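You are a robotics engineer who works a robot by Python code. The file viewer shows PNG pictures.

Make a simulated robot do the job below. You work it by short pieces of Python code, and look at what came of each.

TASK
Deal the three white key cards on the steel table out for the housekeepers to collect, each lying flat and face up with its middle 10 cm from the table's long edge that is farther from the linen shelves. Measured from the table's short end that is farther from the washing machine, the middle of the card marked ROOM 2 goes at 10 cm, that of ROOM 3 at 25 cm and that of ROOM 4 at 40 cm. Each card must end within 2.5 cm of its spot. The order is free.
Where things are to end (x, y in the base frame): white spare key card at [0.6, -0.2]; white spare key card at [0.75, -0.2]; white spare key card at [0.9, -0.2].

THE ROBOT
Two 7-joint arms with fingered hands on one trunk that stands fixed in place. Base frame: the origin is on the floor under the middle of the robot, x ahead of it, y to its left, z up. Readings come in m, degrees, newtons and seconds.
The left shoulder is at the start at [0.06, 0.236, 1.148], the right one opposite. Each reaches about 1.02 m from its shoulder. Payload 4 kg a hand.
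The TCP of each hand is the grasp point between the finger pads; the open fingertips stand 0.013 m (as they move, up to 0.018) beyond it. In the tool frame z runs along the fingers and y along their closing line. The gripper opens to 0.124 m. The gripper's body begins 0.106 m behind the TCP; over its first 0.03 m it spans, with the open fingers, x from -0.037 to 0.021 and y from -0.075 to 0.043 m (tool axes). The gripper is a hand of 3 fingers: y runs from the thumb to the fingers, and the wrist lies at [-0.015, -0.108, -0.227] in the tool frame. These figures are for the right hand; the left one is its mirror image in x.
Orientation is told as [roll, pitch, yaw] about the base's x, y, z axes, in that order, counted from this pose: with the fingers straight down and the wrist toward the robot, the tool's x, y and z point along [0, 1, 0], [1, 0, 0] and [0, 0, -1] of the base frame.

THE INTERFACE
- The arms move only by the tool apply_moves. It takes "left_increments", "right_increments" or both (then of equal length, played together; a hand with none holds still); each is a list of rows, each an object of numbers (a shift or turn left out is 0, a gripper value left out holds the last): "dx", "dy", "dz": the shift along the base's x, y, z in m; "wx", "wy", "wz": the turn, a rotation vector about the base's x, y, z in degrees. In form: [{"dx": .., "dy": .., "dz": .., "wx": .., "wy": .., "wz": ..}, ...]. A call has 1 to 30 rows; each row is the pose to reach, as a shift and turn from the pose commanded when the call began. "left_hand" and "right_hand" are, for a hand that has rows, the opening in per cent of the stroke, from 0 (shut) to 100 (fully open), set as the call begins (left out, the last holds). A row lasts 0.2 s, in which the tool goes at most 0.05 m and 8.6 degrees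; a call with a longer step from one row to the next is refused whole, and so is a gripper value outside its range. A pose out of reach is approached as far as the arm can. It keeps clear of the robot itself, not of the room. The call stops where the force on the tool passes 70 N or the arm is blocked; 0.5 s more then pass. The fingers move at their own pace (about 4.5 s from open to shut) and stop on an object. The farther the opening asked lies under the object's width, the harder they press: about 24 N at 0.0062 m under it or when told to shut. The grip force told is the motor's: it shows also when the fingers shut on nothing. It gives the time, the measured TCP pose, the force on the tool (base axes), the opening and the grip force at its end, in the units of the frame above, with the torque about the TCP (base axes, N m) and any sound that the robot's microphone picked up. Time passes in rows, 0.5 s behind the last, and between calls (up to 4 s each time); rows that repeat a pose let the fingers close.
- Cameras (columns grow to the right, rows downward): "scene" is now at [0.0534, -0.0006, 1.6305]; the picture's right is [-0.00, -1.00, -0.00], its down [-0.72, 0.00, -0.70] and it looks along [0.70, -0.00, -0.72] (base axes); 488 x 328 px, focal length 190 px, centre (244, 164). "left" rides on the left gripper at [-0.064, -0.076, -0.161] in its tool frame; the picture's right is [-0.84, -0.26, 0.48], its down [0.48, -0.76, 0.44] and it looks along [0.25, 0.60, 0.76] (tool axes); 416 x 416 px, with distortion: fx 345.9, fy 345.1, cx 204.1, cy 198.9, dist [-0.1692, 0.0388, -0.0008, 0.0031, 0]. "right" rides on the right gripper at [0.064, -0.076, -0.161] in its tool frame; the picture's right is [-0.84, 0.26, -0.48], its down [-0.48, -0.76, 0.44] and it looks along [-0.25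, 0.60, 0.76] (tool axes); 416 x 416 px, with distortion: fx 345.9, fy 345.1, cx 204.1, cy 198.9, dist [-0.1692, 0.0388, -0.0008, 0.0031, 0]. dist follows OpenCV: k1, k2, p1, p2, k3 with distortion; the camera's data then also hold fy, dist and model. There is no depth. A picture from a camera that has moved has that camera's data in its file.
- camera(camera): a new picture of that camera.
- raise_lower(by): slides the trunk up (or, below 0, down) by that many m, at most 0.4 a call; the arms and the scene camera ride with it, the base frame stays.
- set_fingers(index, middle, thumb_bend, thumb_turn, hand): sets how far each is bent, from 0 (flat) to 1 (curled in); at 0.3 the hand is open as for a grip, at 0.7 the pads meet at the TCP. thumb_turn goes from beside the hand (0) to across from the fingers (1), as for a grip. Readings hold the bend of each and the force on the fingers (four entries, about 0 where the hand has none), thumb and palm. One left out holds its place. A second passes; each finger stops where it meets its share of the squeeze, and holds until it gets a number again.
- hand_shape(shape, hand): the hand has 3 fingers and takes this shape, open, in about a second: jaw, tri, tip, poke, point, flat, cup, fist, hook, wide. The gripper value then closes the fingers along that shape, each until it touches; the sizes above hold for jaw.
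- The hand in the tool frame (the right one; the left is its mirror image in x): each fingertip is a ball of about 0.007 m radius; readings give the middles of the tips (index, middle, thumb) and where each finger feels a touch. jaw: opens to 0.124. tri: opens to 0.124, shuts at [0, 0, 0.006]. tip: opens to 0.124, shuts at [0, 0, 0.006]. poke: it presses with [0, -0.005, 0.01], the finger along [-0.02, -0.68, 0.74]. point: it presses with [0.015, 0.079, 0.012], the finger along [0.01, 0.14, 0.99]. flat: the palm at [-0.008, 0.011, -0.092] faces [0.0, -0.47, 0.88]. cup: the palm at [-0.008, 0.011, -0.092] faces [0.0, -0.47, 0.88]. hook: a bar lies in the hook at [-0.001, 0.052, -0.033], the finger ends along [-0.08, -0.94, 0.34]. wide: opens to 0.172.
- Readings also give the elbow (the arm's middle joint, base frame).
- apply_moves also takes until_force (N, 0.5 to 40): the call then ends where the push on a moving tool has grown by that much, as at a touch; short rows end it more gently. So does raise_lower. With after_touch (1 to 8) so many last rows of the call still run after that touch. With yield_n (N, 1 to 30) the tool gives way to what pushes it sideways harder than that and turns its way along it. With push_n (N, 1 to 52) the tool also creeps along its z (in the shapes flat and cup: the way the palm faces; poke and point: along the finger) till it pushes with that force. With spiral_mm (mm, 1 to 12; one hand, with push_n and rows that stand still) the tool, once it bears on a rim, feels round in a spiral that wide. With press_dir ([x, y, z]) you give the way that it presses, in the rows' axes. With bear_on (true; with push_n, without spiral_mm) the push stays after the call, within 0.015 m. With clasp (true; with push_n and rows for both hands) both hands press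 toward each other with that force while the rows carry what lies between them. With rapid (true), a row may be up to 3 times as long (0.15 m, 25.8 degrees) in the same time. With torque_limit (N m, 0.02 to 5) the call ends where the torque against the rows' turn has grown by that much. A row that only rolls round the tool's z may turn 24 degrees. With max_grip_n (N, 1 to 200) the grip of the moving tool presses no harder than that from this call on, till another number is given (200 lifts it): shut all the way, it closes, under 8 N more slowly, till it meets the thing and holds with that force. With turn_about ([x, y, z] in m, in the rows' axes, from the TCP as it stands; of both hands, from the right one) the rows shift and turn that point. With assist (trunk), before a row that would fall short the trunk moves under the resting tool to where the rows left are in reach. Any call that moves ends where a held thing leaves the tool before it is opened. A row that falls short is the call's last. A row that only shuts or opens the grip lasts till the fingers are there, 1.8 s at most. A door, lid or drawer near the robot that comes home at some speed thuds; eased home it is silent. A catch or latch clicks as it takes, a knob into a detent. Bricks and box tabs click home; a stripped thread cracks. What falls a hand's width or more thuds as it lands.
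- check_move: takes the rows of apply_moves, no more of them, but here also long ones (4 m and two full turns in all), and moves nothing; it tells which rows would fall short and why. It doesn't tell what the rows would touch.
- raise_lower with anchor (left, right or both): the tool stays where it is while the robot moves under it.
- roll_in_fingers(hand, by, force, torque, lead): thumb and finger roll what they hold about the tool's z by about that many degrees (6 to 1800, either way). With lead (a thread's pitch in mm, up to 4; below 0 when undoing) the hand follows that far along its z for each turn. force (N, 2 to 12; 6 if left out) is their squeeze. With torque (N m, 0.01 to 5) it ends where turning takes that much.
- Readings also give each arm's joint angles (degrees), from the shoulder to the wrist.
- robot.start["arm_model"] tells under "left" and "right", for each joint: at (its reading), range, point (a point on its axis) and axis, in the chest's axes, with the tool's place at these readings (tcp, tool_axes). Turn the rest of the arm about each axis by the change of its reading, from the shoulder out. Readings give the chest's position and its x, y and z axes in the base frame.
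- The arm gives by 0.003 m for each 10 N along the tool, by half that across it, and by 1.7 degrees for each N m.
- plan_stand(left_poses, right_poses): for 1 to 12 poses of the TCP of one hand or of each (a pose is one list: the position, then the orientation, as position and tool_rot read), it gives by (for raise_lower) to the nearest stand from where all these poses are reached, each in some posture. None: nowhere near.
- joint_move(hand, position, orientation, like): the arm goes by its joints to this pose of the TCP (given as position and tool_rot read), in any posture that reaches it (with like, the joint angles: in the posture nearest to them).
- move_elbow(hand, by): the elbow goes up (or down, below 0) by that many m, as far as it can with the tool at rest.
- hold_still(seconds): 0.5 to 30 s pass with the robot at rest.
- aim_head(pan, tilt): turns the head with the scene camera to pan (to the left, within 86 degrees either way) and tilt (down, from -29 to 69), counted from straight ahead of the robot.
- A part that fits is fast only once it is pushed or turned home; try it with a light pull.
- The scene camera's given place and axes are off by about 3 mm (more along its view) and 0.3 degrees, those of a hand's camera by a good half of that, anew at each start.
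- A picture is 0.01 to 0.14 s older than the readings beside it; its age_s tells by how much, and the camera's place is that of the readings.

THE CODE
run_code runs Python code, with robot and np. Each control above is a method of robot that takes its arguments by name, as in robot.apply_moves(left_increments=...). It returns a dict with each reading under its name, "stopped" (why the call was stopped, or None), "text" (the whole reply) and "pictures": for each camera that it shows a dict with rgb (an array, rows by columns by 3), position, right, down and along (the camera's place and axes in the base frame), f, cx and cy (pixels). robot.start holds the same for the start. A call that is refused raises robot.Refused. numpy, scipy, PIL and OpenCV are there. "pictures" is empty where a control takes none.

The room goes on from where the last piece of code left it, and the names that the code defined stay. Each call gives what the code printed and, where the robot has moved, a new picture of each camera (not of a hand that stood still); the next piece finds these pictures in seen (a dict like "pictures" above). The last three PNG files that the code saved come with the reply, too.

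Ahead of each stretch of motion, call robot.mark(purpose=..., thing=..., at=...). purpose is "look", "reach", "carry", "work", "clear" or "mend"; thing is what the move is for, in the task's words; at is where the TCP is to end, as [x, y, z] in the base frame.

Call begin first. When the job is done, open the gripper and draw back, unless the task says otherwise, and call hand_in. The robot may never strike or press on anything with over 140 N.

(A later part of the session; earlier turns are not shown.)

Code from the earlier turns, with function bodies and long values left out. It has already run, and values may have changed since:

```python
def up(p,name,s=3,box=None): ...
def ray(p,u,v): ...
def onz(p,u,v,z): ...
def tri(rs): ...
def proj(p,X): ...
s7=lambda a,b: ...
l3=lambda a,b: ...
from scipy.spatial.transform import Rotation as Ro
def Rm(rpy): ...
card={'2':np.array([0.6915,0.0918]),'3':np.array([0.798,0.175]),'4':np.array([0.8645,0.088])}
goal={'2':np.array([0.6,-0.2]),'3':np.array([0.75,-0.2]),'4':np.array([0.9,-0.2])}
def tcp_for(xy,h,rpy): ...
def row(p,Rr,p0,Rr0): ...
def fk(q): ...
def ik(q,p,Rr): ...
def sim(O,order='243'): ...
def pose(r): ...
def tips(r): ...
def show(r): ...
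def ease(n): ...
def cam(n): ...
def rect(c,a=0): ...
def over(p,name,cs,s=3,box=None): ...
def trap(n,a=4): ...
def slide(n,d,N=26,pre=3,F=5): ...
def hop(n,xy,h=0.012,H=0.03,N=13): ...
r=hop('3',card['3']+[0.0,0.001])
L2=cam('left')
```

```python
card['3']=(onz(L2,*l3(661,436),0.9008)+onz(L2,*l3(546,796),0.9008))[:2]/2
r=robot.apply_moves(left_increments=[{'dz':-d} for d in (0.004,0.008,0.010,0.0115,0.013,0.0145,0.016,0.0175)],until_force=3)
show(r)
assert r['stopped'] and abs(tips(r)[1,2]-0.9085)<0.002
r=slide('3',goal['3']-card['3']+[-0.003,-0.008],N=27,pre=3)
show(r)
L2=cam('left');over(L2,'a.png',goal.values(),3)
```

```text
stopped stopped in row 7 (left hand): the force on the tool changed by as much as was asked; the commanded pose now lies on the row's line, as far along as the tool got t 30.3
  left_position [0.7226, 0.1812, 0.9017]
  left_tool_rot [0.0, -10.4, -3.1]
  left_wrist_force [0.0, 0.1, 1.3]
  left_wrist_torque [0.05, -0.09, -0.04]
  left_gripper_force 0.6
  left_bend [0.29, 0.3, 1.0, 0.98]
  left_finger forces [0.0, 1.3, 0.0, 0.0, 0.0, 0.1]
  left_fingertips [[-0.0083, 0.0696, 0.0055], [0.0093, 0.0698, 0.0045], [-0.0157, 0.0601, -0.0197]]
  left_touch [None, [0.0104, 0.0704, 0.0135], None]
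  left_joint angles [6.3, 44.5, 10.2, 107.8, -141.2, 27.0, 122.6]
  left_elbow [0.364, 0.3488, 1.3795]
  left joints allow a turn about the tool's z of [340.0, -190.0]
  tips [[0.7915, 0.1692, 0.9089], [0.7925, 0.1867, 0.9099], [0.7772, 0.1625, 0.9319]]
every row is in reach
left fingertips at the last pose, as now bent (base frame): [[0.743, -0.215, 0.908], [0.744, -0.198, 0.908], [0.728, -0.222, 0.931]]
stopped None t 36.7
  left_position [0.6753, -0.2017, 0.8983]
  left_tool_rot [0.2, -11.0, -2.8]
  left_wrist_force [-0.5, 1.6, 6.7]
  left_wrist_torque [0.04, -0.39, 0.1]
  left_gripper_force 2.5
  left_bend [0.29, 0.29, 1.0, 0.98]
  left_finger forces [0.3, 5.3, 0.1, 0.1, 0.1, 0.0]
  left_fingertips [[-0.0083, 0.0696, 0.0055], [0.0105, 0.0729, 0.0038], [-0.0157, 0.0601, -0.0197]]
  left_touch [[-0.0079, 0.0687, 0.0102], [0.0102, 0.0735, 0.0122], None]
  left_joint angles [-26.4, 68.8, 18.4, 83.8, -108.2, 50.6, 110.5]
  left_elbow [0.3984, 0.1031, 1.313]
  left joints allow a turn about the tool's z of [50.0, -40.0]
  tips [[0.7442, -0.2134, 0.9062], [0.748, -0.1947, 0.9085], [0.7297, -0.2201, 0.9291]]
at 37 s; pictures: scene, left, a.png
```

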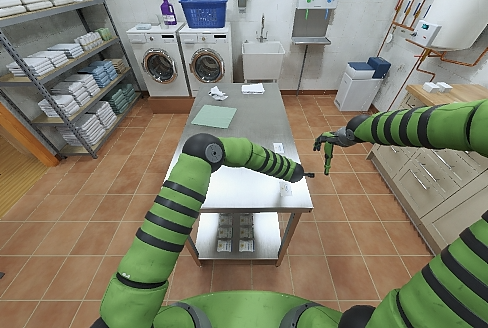

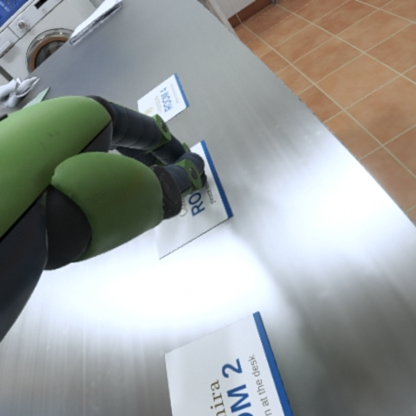

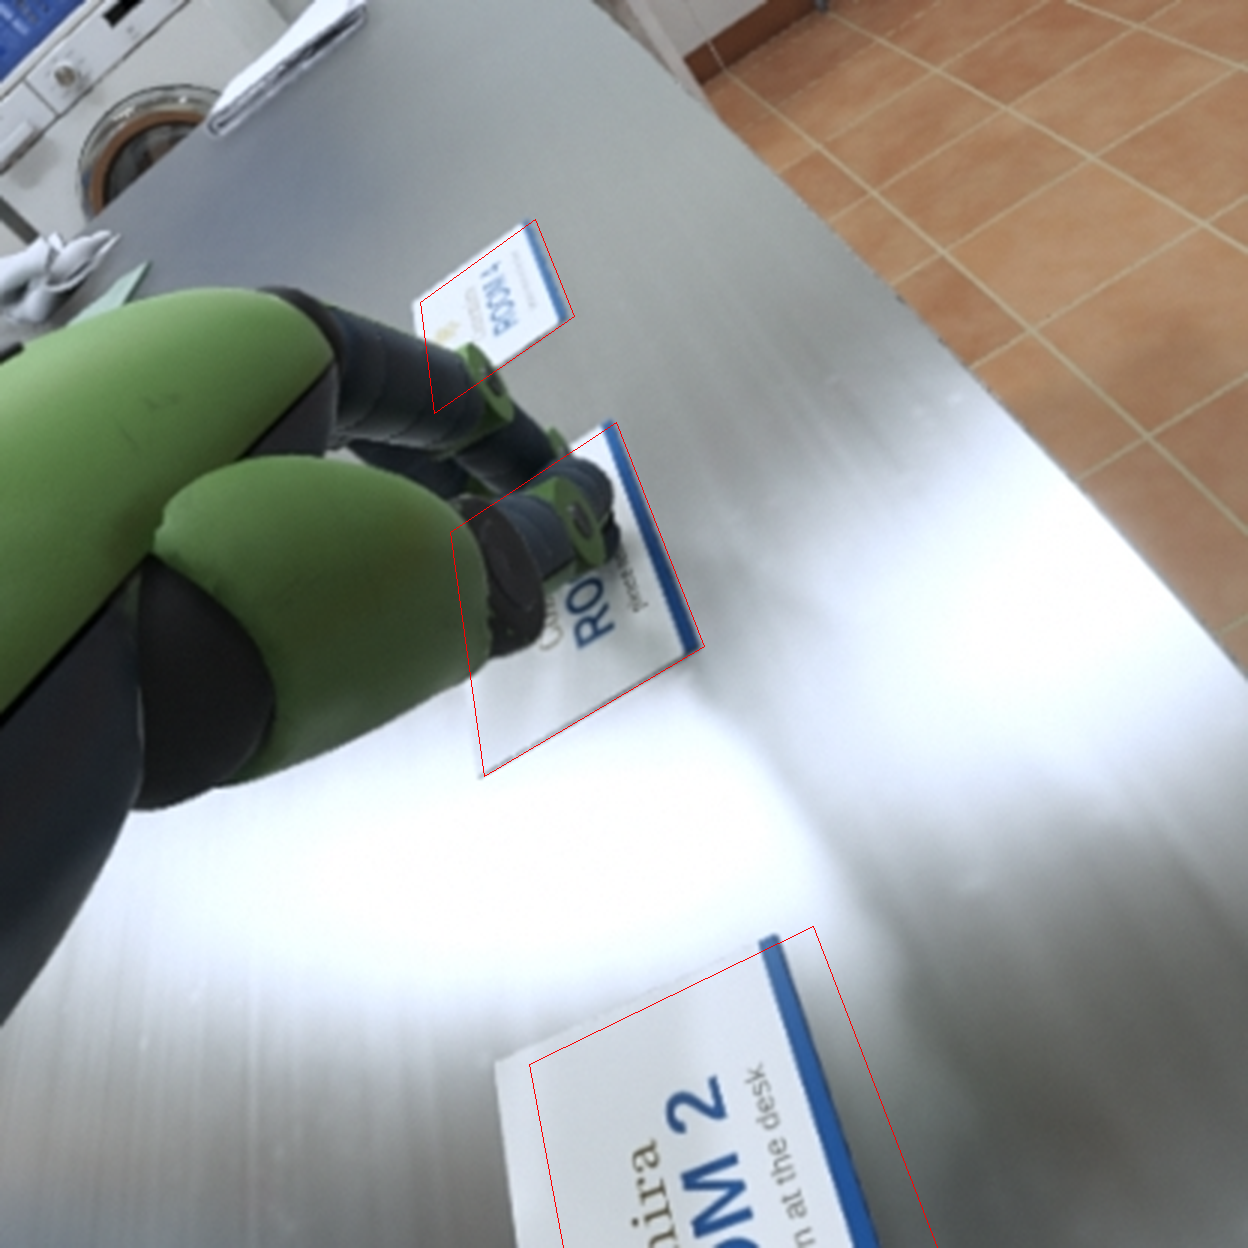

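```python
pe=np.array([0.58,0.10,1.09])
robot.mark(purpose='clear',thing='key card ROOM 3',at=pe.tolist())
rows=[{'dz':0.005},{'dz':0.015},{'dx':-0.004,'dy':0.018,'dz':0.030},{'dx':-0.012,'dy':0.045,'dz':0.048},{'dx':-0.02,'dy':0.07,'dz':0.062}]
c=robot.check_move(left_increments=rows)['text'];print(c);assert 'every row is in reach' in c
r=robot.apply_moves(left_increments=rows)
assert not r['stopped']
p0,Rr0=pose(r)
w=Ro.from_matrix(Rm([0,0,-10])@Rr0.T).as_rotvec()
rows=[row(p0+(pe-p0)*s,Ro.from_rotvec(w*s).as_matrix()@Rr0,p0,Rr0) for s in trap(11,3)]
r=robot.apply_moves(left_increments=rows,left_hand=100)
show(r);print(r['left_grip_width'],r['left_shape'])
s2=cam('scene');R2=cam('right')
over(s2,'a.png',goal.values(),7,(140,70,330,230));over(R2,'b.png',goal.values(),3)
```

```text
every row is in reach
left fingertips at the last pose, as now bent (base frame): [[0.723, -0.144, 0.966], [0.726, -0.127, 0.967], [0.709, -0.152, 0.989]]
stopped None t 41.2
  left_position [0.5801, 0.1009, 1.0885]
  left_tool_rot [0.0, 0.0, -10.0]
  left_wrist_force [-0.4, 0.0, 0.0]
  left_wrist_torque [-0.02, -0.02, 0.04]
  left_gripper_force 0.1
  left_bend [0.3, 0.3, 0.34, 0.98]
  left_finger forces [0.1, 0.0, 0.1, 0.1, 0.1, 0.1]
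  left_fingertips [[-0.0082, 0.0693, 0.0045], [0.0092, 0.0685, 0.0049], [0.0001, -0.0692, 0.0022]]
  left_joint angles [-0.2, 18.9, 23.4, 119.0, -72.8, 30.7, 65.0]
  left_elbow [0.2242, 0.3471, 1.4958]
  left joints allow a turn about the tool's z of [210.0, -200.0]
  tips [[0.6469, 0.0808, 1.084], [0.6492, 0.0981, 1.0836], [0.512, 0.113, 1.0863]]
0.1175 jaw
at 41 s; pictures: scene, left, a.png, b.png
```

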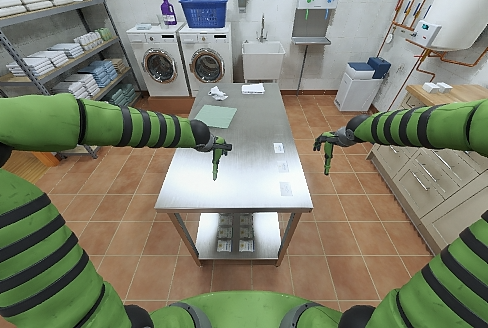

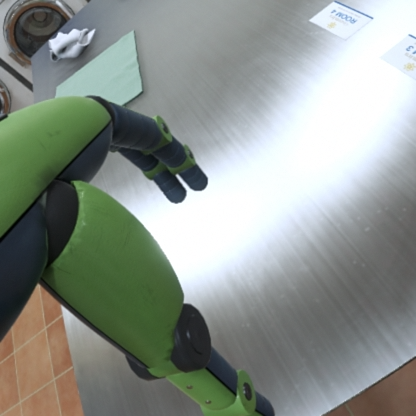

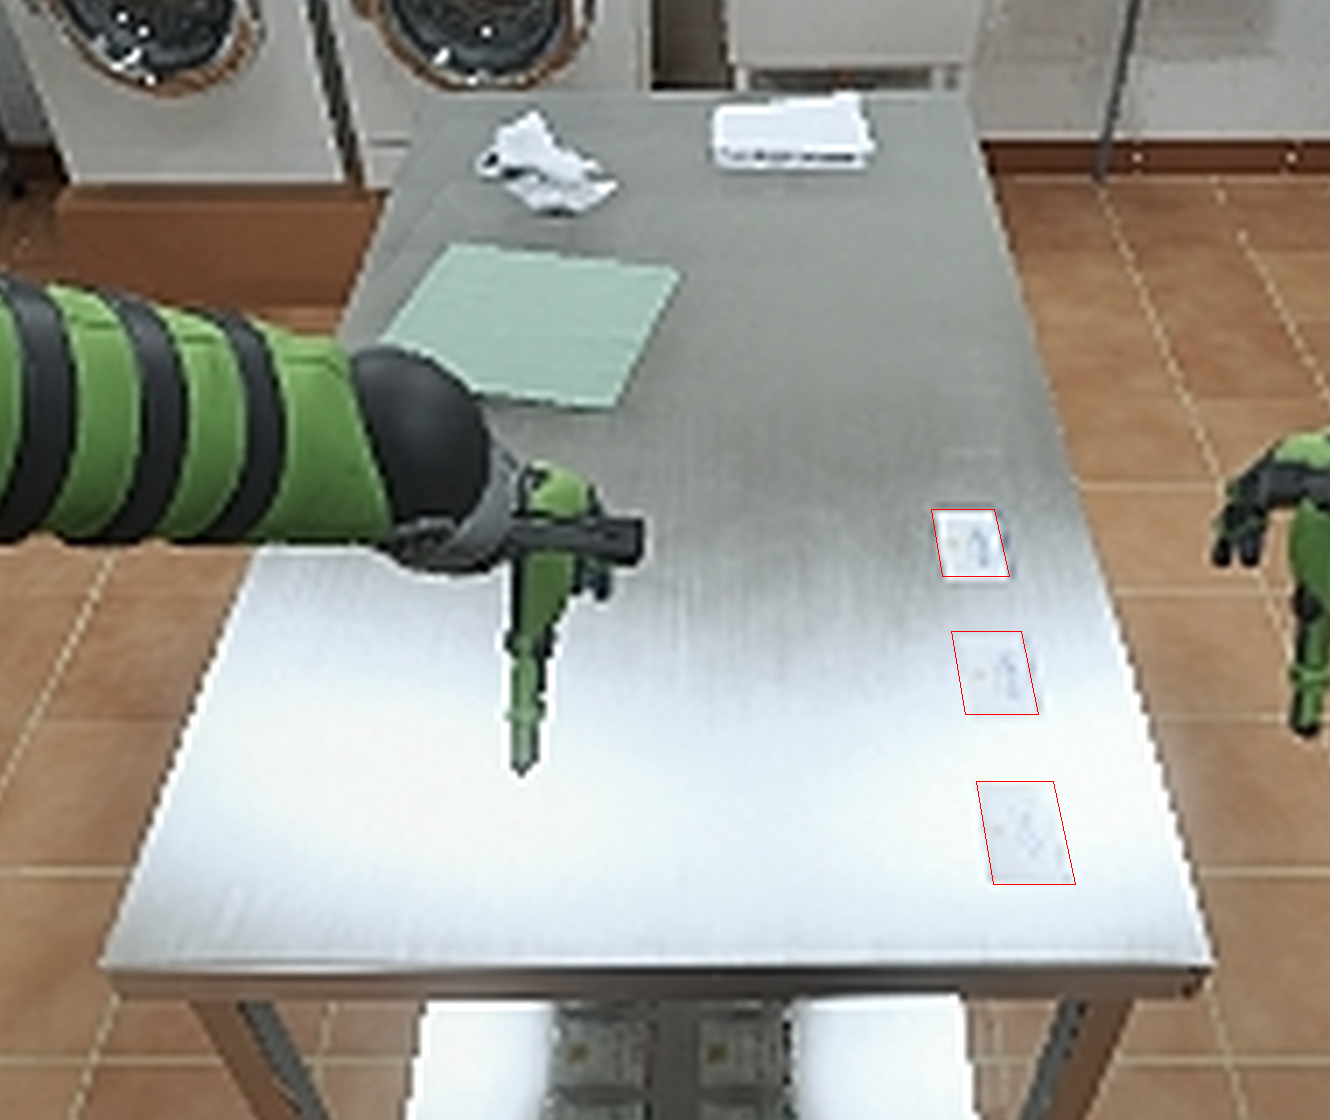

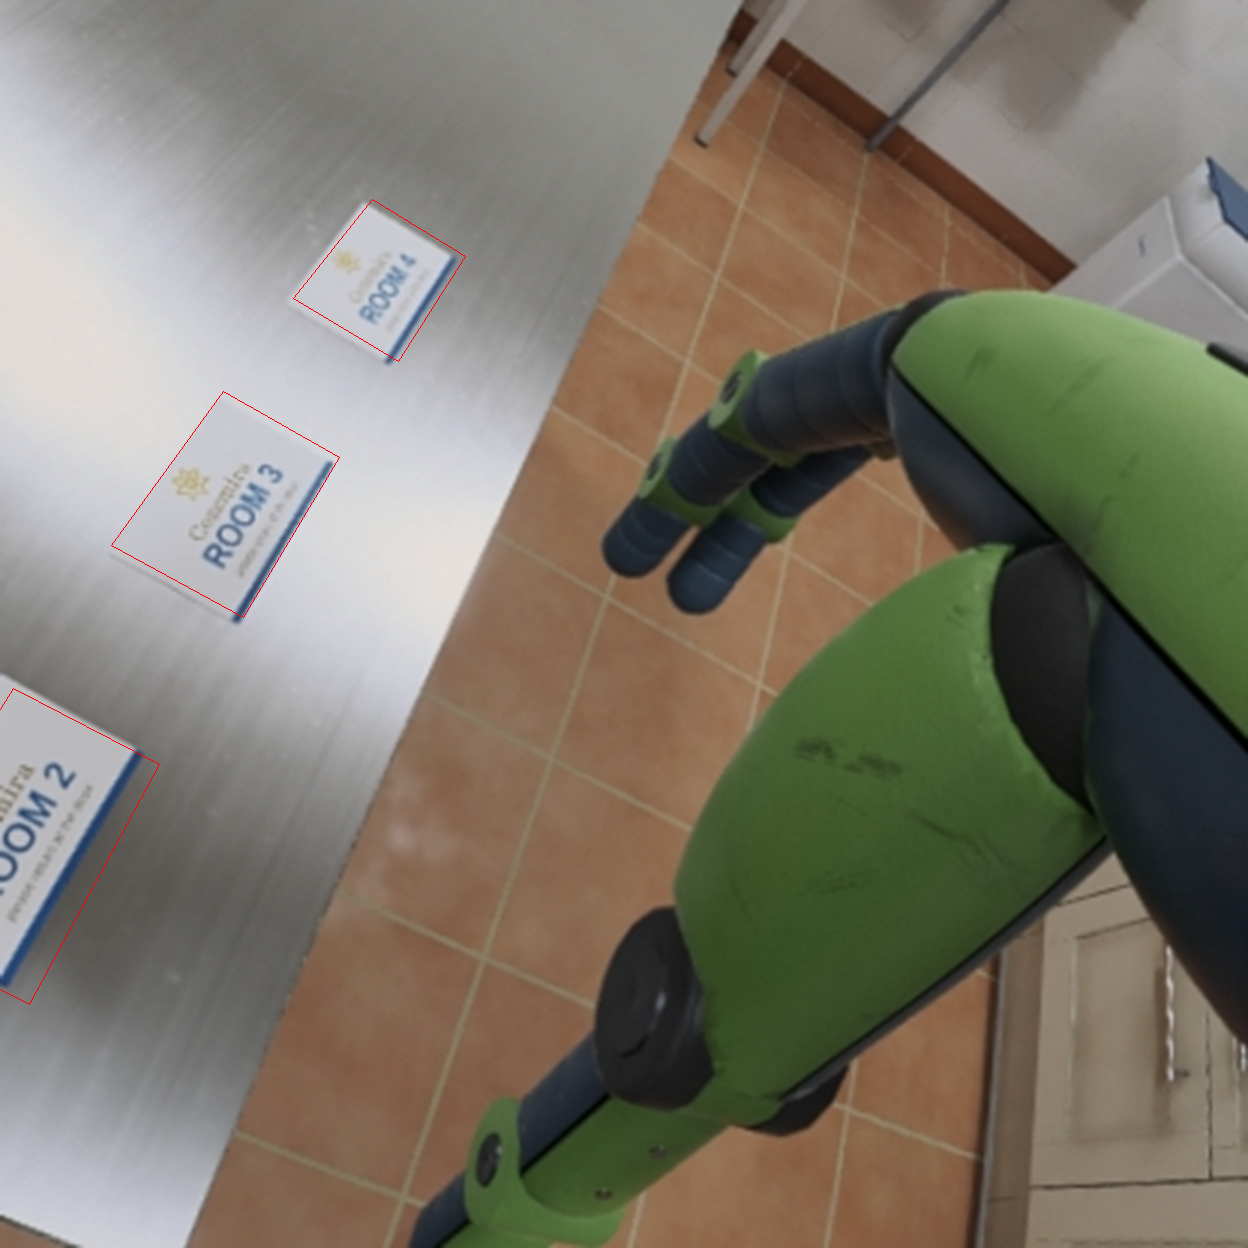

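Request:
hand_in()

```text
Handed in.
```

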